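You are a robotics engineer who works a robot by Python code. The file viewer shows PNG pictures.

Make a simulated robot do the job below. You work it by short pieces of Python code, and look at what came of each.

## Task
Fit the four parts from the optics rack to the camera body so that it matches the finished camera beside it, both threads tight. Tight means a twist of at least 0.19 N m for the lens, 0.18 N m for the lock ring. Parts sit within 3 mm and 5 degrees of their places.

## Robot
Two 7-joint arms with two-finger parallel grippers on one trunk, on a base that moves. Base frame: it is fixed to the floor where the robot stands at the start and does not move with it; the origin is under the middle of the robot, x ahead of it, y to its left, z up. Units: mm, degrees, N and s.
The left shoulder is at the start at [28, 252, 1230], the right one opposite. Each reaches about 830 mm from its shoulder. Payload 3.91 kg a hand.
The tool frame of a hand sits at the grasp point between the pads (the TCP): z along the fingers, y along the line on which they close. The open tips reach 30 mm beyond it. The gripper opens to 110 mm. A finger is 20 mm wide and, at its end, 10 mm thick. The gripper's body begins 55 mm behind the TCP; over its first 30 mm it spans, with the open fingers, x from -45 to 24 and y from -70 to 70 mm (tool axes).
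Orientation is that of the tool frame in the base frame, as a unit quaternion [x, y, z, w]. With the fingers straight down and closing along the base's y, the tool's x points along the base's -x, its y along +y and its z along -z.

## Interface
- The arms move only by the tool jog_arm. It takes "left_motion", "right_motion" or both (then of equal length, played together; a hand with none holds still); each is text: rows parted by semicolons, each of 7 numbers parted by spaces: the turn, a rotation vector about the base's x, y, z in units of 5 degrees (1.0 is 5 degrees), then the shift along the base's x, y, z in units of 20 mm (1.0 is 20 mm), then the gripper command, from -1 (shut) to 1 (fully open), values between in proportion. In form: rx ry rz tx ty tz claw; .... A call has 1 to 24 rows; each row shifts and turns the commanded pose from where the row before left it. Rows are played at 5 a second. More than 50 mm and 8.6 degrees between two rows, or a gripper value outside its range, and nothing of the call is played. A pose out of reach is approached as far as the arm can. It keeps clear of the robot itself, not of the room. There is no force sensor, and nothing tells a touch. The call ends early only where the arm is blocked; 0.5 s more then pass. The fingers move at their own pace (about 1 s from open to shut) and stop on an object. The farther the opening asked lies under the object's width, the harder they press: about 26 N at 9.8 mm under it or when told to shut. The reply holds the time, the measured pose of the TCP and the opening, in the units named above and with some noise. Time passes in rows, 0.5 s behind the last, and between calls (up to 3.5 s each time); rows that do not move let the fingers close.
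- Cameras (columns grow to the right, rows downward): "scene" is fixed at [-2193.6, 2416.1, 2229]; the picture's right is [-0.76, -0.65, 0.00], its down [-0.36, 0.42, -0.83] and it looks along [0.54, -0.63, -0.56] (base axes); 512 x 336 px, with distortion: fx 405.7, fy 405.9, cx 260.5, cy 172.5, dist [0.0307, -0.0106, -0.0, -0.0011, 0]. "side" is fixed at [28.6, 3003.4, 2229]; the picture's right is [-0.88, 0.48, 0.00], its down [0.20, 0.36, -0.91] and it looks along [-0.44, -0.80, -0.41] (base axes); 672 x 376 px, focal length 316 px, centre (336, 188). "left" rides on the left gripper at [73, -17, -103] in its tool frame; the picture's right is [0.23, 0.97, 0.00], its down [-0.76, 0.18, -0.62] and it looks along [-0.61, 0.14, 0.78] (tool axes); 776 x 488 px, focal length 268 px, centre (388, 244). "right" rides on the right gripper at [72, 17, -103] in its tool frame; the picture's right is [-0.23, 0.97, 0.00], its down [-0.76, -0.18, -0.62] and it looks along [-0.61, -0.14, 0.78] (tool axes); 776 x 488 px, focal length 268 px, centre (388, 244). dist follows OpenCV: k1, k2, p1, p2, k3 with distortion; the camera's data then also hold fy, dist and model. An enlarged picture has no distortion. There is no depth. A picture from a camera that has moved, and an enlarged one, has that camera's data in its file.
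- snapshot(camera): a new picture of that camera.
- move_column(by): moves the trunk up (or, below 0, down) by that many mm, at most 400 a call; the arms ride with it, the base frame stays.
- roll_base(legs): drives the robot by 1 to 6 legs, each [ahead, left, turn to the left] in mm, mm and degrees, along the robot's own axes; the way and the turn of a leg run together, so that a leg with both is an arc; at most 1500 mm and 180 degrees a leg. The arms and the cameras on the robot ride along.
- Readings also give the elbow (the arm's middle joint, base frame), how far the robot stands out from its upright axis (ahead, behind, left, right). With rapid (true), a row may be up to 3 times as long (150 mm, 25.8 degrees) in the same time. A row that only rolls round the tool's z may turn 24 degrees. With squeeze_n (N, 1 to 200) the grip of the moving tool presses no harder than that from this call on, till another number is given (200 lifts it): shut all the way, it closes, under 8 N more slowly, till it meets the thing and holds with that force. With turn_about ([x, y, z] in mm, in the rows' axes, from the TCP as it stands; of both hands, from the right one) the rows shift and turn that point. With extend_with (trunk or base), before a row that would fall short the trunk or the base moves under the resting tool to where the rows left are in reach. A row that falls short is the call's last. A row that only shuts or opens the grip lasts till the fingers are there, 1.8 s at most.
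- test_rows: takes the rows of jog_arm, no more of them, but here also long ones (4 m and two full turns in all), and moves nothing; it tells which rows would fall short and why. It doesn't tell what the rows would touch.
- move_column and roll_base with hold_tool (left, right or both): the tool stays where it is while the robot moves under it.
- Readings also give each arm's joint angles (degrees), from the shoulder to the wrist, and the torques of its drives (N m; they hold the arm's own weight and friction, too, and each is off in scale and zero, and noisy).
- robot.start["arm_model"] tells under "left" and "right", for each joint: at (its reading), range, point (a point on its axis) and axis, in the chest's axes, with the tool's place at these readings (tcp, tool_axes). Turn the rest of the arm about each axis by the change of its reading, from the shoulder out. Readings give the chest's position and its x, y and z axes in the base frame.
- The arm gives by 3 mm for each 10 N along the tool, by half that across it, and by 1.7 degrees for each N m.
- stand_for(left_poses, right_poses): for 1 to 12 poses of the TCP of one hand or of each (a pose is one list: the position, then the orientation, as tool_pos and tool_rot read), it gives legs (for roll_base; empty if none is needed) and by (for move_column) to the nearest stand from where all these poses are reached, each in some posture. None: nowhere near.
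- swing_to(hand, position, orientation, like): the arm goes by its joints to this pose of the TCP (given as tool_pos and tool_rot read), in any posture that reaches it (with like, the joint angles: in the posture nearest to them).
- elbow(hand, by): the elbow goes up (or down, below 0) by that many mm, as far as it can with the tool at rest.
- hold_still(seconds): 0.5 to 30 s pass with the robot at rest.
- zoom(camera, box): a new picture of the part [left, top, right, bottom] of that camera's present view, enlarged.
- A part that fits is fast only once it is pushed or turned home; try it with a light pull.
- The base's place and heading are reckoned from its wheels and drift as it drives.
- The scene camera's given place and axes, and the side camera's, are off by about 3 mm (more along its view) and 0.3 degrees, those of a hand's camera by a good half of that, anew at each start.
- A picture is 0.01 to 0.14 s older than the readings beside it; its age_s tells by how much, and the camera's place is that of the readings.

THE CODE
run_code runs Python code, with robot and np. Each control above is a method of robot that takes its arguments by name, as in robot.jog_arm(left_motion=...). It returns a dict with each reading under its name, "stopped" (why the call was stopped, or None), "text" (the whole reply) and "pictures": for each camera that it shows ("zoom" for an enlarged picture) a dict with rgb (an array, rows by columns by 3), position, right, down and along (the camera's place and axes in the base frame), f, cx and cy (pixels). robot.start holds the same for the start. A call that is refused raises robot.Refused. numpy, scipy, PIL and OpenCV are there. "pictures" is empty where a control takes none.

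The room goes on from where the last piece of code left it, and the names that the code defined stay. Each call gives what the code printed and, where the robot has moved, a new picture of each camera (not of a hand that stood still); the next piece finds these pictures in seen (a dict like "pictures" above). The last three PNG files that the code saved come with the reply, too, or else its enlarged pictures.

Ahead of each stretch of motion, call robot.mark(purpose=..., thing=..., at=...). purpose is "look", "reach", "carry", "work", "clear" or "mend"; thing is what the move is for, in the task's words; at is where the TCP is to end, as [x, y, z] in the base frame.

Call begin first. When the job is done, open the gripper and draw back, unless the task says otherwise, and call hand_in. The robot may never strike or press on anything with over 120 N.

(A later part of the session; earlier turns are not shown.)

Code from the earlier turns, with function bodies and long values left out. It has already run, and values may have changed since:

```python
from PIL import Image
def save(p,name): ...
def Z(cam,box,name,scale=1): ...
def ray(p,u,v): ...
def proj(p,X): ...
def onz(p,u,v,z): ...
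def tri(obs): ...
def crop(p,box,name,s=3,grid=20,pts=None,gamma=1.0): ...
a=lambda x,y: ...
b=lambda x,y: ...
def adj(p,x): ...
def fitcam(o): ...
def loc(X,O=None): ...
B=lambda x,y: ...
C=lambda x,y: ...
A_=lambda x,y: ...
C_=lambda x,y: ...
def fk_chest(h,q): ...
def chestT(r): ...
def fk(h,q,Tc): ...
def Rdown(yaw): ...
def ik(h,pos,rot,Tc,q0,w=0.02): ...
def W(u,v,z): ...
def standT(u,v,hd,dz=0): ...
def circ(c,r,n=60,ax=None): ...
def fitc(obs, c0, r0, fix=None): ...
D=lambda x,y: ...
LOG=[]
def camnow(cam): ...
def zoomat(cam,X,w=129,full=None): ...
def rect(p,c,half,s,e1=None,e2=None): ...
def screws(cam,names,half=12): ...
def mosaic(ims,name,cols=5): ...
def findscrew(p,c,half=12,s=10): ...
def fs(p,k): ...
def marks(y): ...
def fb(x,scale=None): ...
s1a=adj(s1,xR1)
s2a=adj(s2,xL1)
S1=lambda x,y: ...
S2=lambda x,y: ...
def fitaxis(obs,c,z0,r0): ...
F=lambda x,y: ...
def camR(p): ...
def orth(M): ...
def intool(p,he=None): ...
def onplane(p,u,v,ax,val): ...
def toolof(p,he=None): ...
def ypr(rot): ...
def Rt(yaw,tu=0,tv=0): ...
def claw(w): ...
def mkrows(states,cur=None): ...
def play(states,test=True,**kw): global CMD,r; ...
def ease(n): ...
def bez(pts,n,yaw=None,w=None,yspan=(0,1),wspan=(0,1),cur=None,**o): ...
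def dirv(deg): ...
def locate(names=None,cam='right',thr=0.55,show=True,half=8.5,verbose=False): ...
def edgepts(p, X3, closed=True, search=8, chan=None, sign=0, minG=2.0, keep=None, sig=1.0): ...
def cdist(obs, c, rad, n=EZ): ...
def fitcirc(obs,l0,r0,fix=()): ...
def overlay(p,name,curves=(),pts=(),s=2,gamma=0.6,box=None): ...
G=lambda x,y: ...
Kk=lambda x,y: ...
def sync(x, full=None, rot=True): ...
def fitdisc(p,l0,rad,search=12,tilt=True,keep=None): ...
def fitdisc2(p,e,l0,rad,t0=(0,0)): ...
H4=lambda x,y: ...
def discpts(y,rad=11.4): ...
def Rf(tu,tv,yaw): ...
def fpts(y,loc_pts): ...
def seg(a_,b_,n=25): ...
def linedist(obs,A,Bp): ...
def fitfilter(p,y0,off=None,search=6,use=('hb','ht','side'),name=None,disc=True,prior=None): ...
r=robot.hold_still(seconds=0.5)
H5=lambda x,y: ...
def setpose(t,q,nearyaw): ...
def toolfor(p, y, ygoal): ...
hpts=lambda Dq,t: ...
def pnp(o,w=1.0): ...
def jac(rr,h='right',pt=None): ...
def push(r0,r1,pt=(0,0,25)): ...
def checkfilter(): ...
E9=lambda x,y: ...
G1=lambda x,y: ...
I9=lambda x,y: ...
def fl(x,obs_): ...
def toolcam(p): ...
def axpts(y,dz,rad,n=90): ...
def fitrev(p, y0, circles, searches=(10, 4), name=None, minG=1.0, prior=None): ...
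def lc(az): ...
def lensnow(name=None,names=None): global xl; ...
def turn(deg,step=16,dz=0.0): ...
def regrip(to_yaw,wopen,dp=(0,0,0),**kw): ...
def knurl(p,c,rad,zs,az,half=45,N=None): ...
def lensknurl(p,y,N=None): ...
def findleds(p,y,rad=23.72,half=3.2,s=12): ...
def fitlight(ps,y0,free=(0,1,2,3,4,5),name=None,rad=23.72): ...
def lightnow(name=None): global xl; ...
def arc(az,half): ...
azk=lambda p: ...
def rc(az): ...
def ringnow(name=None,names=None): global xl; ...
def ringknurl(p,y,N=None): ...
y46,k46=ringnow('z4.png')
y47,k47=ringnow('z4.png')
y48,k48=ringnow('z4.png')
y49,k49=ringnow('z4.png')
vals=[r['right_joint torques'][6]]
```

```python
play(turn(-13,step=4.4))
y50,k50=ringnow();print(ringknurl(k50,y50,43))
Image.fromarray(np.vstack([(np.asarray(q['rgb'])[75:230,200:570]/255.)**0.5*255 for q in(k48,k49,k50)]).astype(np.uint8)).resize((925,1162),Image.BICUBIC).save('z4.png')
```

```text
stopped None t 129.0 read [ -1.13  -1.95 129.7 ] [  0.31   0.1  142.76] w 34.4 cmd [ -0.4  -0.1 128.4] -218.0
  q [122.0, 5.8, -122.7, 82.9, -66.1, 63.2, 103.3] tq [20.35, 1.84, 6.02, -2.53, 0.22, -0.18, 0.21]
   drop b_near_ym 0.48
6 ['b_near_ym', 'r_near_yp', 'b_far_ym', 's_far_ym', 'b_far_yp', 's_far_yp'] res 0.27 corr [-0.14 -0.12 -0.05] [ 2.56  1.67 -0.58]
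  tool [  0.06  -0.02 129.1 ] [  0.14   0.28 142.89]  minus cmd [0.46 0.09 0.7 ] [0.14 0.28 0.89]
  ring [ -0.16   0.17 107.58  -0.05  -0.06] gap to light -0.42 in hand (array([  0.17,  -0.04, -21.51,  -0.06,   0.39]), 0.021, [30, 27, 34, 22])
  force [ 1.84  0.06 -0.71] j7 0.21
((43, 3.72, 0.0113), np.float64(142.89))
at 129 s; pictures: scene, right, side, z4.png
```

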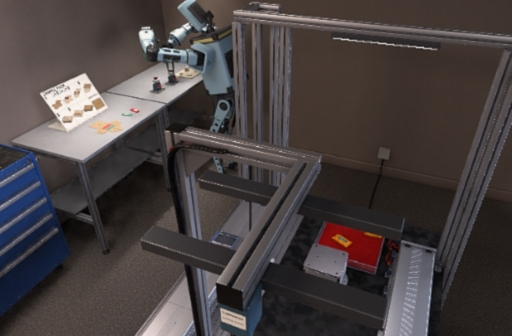

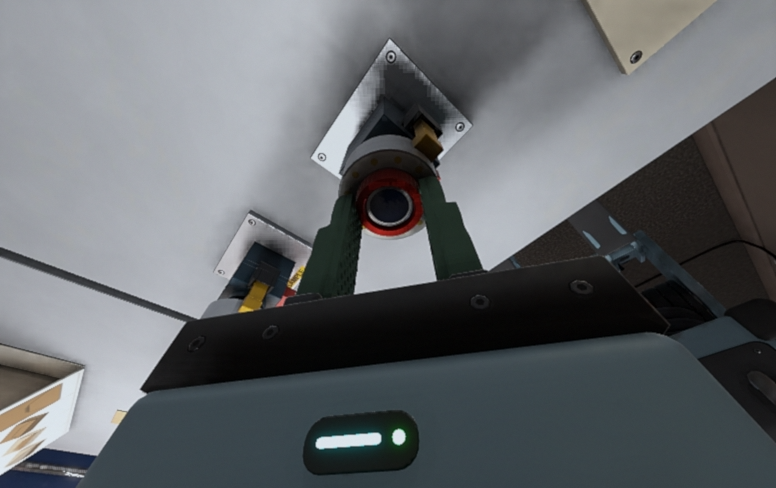

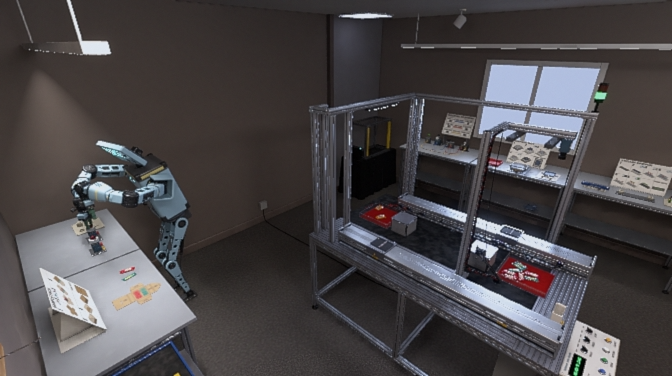

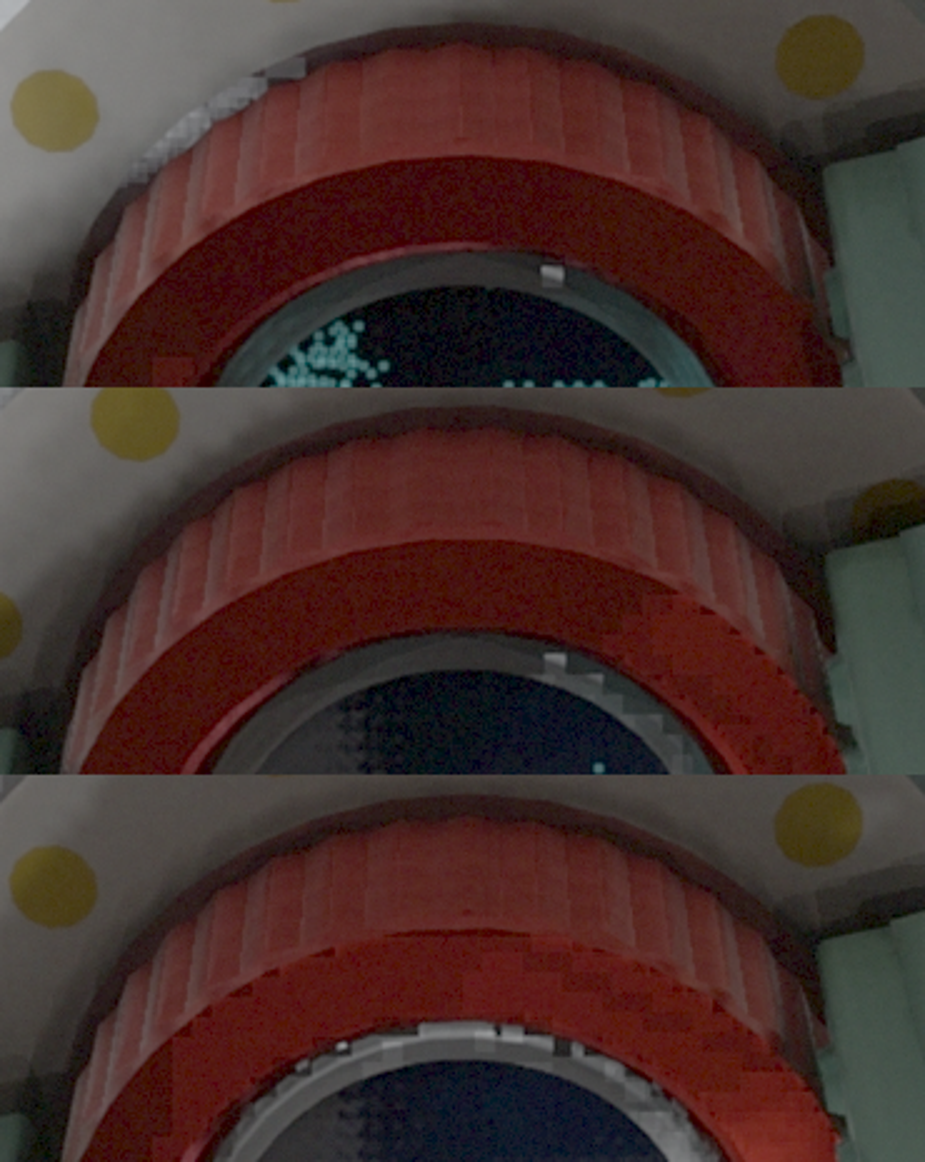

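```python
play(turn(-9,step=3))
y51,k51=ringnow();print(ringknurl(k51,y51,43))
Image.fromarray(np.vstack([(np.asarray(q['rgb'])[75:230,200:570]/255.)**0.5*255 for q in(k49,k50,k51)]).astype(np.uint8)).resize((925,1162),Image.BICUBIC).save('z4.png')
```

```text
stopped None t 130.0 read [ -1.16  -2.05 129.7 ] [  0.38   0.17 133.62] w 34.2 cmd [ -0.4  -0.1 128.4] -227.0
  q [122.7, 5.4, -123.6, 83.0, -65.2, 62.4, 112.2] tq [20.55, 1.97, 5.71, -2.4, 0.24, -0.21, 0.3]
5 ['b_near_ym', 'b_far_ym', 's_far_ym', 'b_far_yp', 's_far_yp'] res 0.05 corr [-0.03  0.03  0.1 ] [ 1.2   0.76 -1.58]
  tool [ -0.1   -0.06 129.05] [  0.2    0.15 133.74]  minus cmd [0.3  0.05 0.65] [0.2  0.15 0.74]
  ring [ -0.31   0.21 107.47   0.01  -0.13] gap to light -0.53 in hand (array([  0.25,  -0.02, -21.58,  -0.07,   0.33]), 0.024, [30, 25, 35, 23])
  force [ 1.88  0.06 -1.06] j7 0.3
((43, 4.56, 0.012), np.float64(133.74))
at 130 s; pictures: scene, right, side, z4.png
```

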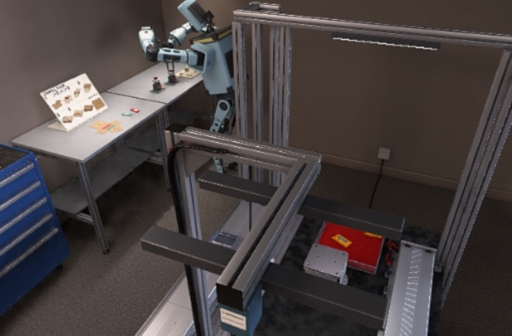

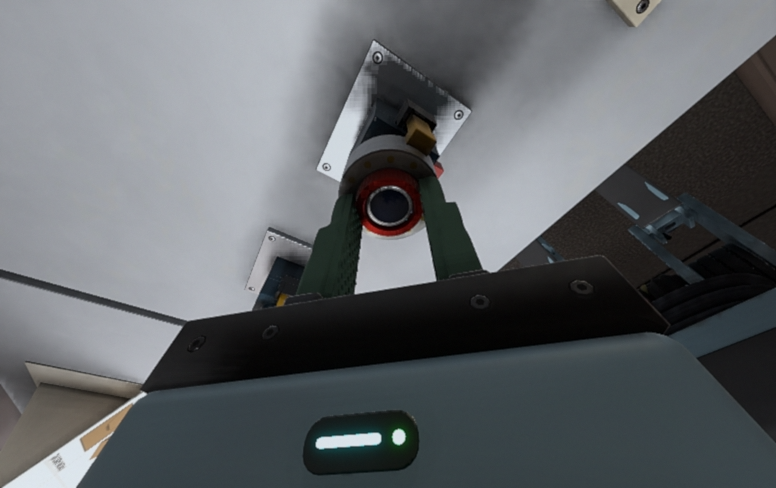

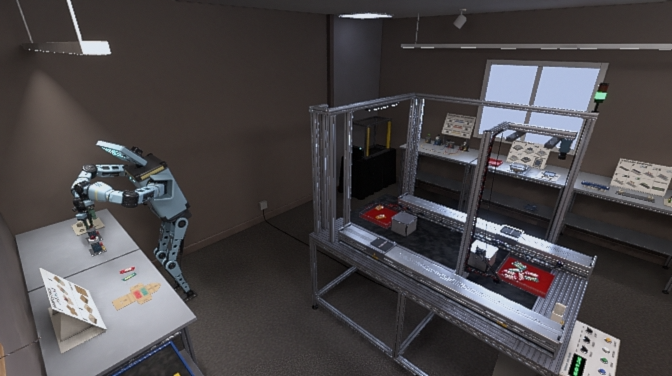

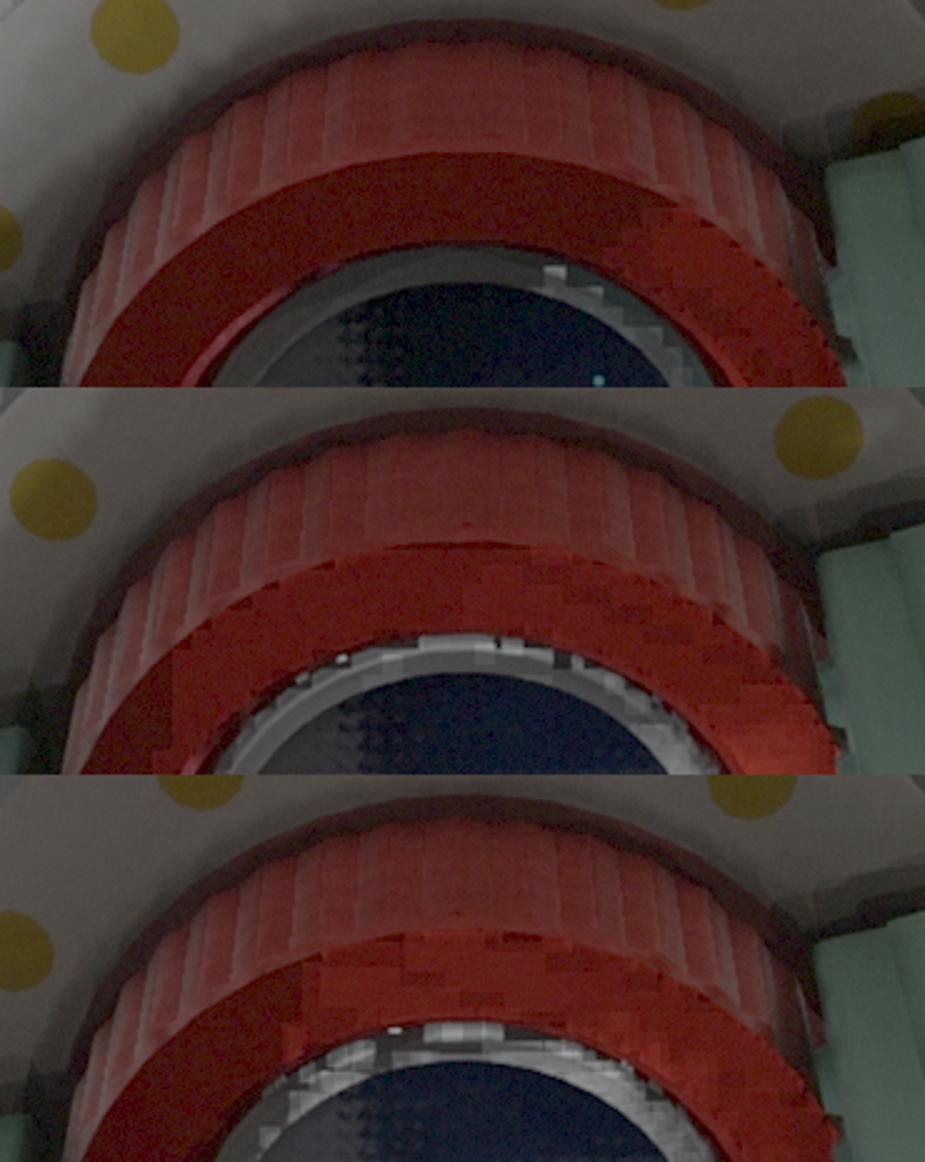

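```python
robot.mark(purpose='clear',thing='lock ring',at=list(W(-20,-90,250)))
play([{'w':60}])
play(bez([[-0.4,0,200],[-5,-25,240],[-20,-90,250]],8,w=110,wspan=(0.0,0.5)))
xf=locate(show=False);xfl=locate(cam='left',show=False,half=9)
fr=adj(zoomat('right',W(0,0,75),w=150),xf);save(fr,'z4.png')
fl_=adj(Z('left',[85,15,395,175],'z5.png',1.5),xfl)
Z('scene',[145,66,183,96],'z6.png',2);
```

```text
stopped None t 130.5 read [ -1.09  -2.17 129.7 ] [  0.32   0.07 133.25] w 60.2 cmd [ -0.4  -0.1 128.4] -227.0
  q [122.7, 5.4, -123.7, 83.0, -65.2, 62.3, 112.6] tq [20.54, 1.45, 5.94, -2.55, 0.1, -0.21, 0.01]
stopped None t 132.6 read [-21.51 -91.12 251.  ] [  0.51  -0.05 133.14] w 109.7 cmd [-20. -90. 250.] -227.0
  q [137.3, 22.2, -120.7, 96.8, -60.2, 71.6, 108.1] tq [17.78, 0.2, 6.22, -3.41, 0.05, -0.09, -0.04]
5 ['b_near_ym', 's_near_ym', 'r_near_yp', 'b_far_ym', 'b_far_yp'] res 0.34 corr [-0.06  0.02 -0.04] [ 2.92  2.24 -0.27]
  tool [-20.29 -90.08 250.81] [  0.32   0.17 133.16]  minus cmd [-0.29 -0.08  0.81] [0.32 0.17 0.16]
7 ['b_near_ym', 's_near_ym', 'b_near_yp', 's_near_yp', 'b_far_yp', 's_far_yp', 'r_far_yp'] res 0.08 corr [-0.   -0.15 -0.07] [-1.46  2.08  1.1 ]
at 133 s; pictures: scene, right, side, z4.png, z5.png, z6.png
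```

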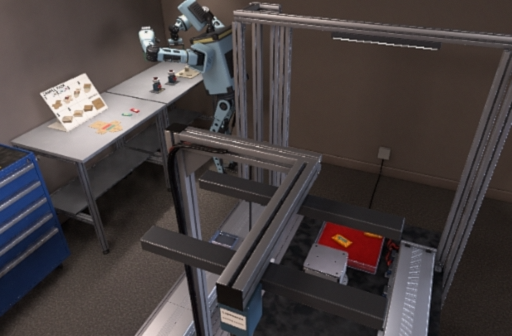

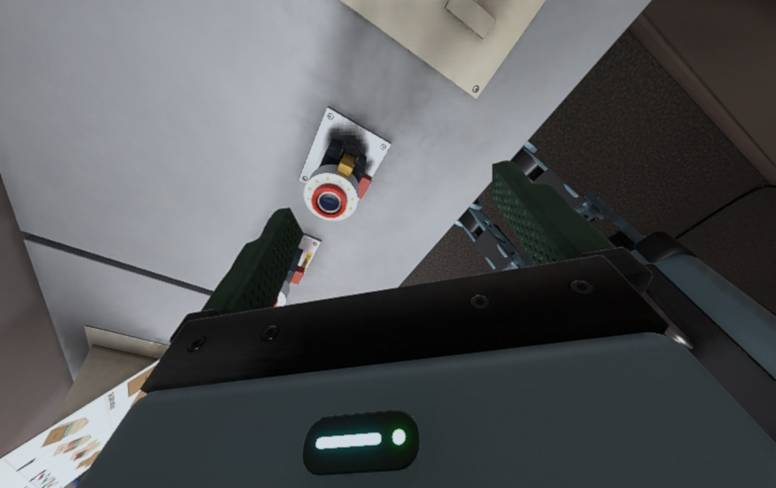

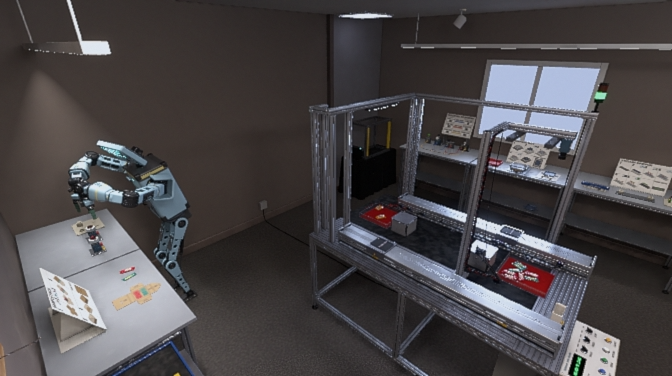

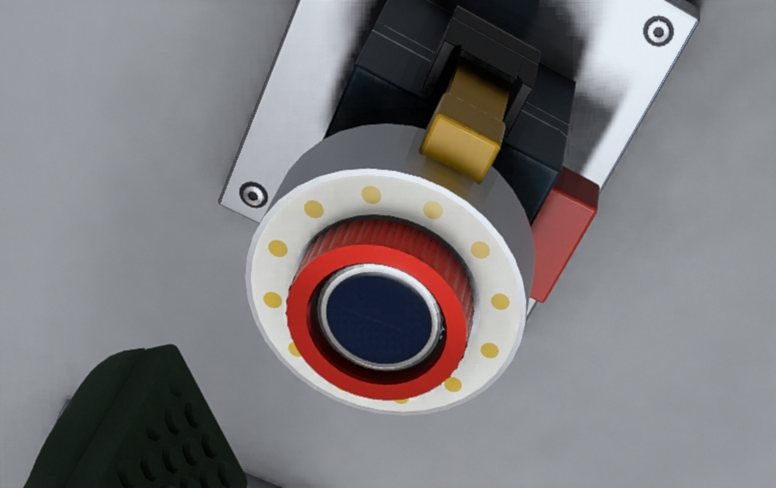

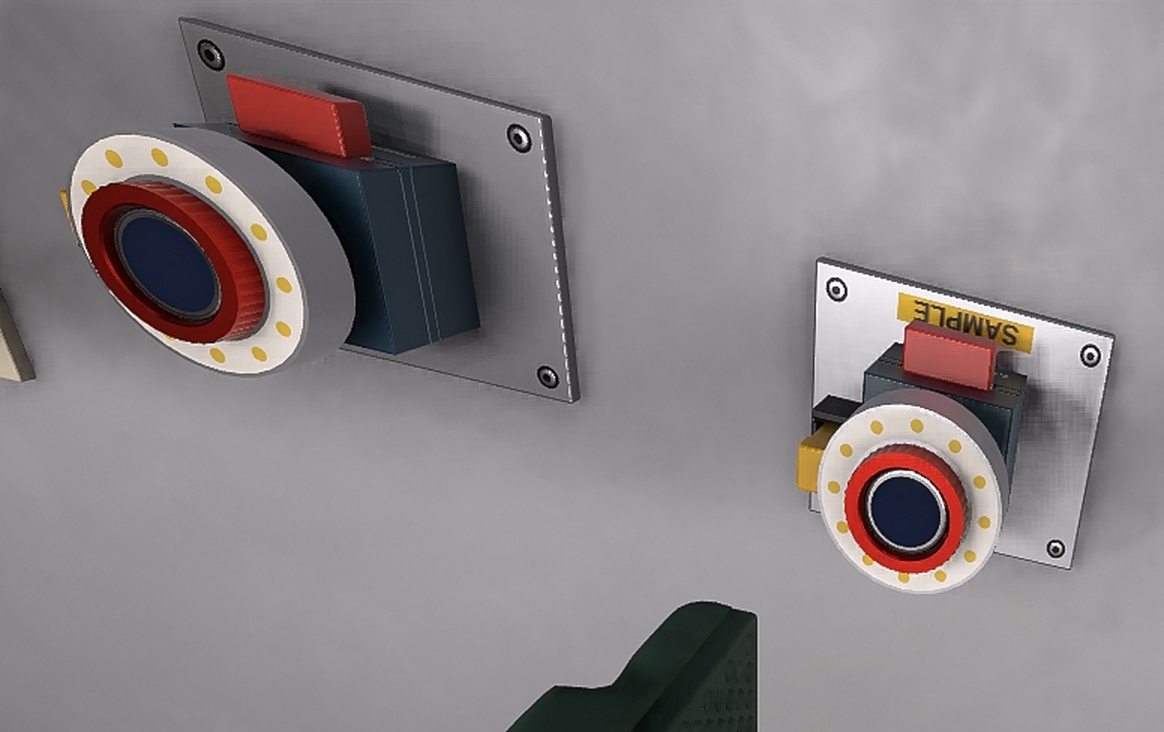

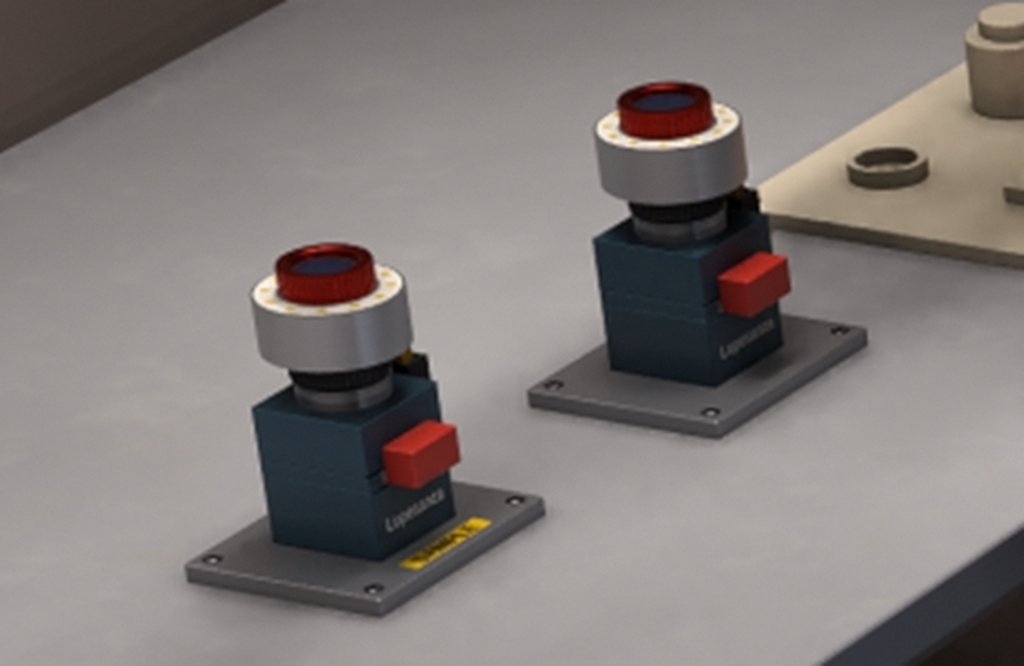

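```python
flb=adj(robot.zoom(camera='left',box=[92,28,232,122])['pictures']['zoom'],xfl)
print('light',fitlight([fr,flb],[0,0,97.2,0,0,270]))
for nm,z,rad in(('lens glass',105,10.77),('lock ring top',107.7,18.07)):
    def fit(ps,c):
        e=[]
        for p in ps:
            az=np.degrees(np.arctan2(*(loc(p['position'])-c)[1::-1]))
            e+=edgepts(p,circ(W(*c),rad,90),search=2.5,keep=(None if rad<12 else arc(az+180,70)))
        return fitcirc(e,c,rad,fix=(3,))
    print(nm,'built',fit([fr,flb],np.array([0,0,z])),'sample',fit([s1a,s2a],np.array([20,200,z+0.2])))
box=lambda O:[W(*(np.array(O)+q)) for q in sum([list(seg(a_,b_,12)) for a_,b_ in[([-39,-15,42.6],[-39,15,42.6]),([-39,15,42.6],[-25.3,15,42.6]),([-39,-15,42.6],[-25.3,-15,42.6]),([-39,15,28.5],[-25.3,15,28.5]),([-39,15,28.5],[-39,15,42.6])]],[])]
overlay(flb,'z4.png',[np.array(box([0,0,0]))],gamma=0.8)
```

```text
light (array([ -0.18,   0.11,  97.46,  -0.01,  -0.15, 269.63]), 0.3, 16, 10.8)
lens glass built (array([  0.07,  -0.01, 105.26,  10.77]), 0.041, 169) sample (array([ 20.12, 200.  , 105.05,  10.77]), 0.039, 144)
lock ring top built (array([  0.06,  -0.01, 107.83,  18.07]), 0.042, 70) sample (array([ 20.08, 199.93, 108.01,  18.07]), 0.053, 53)
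at 133 s; pictures: z4.png
```

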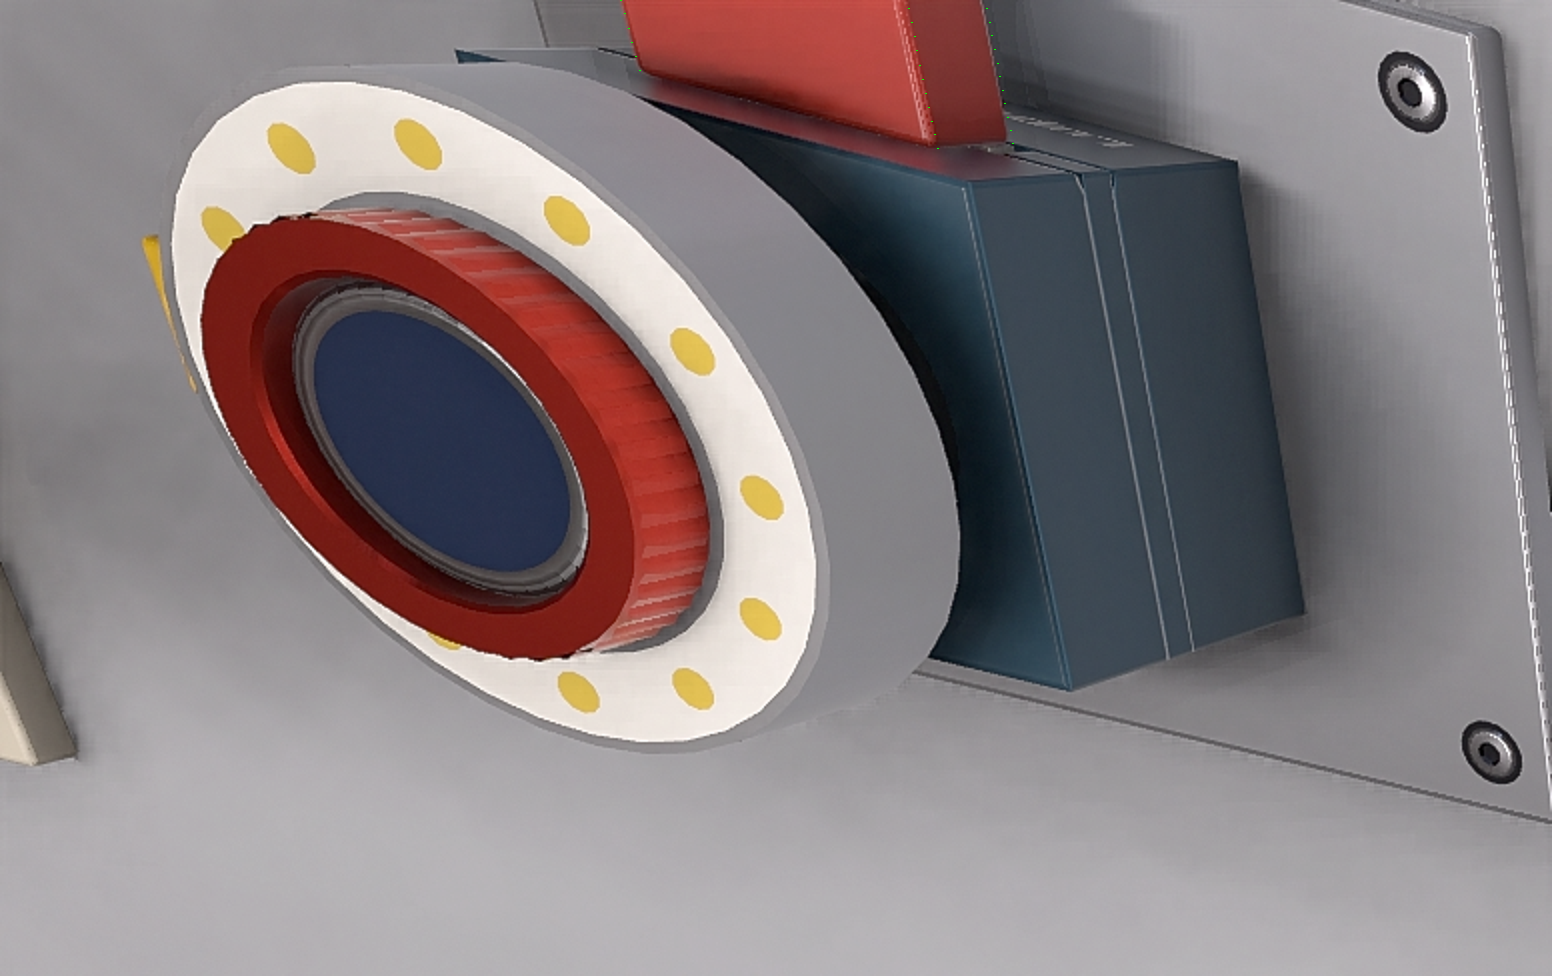

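Request:
hand_in()

```text
Handed in.
```

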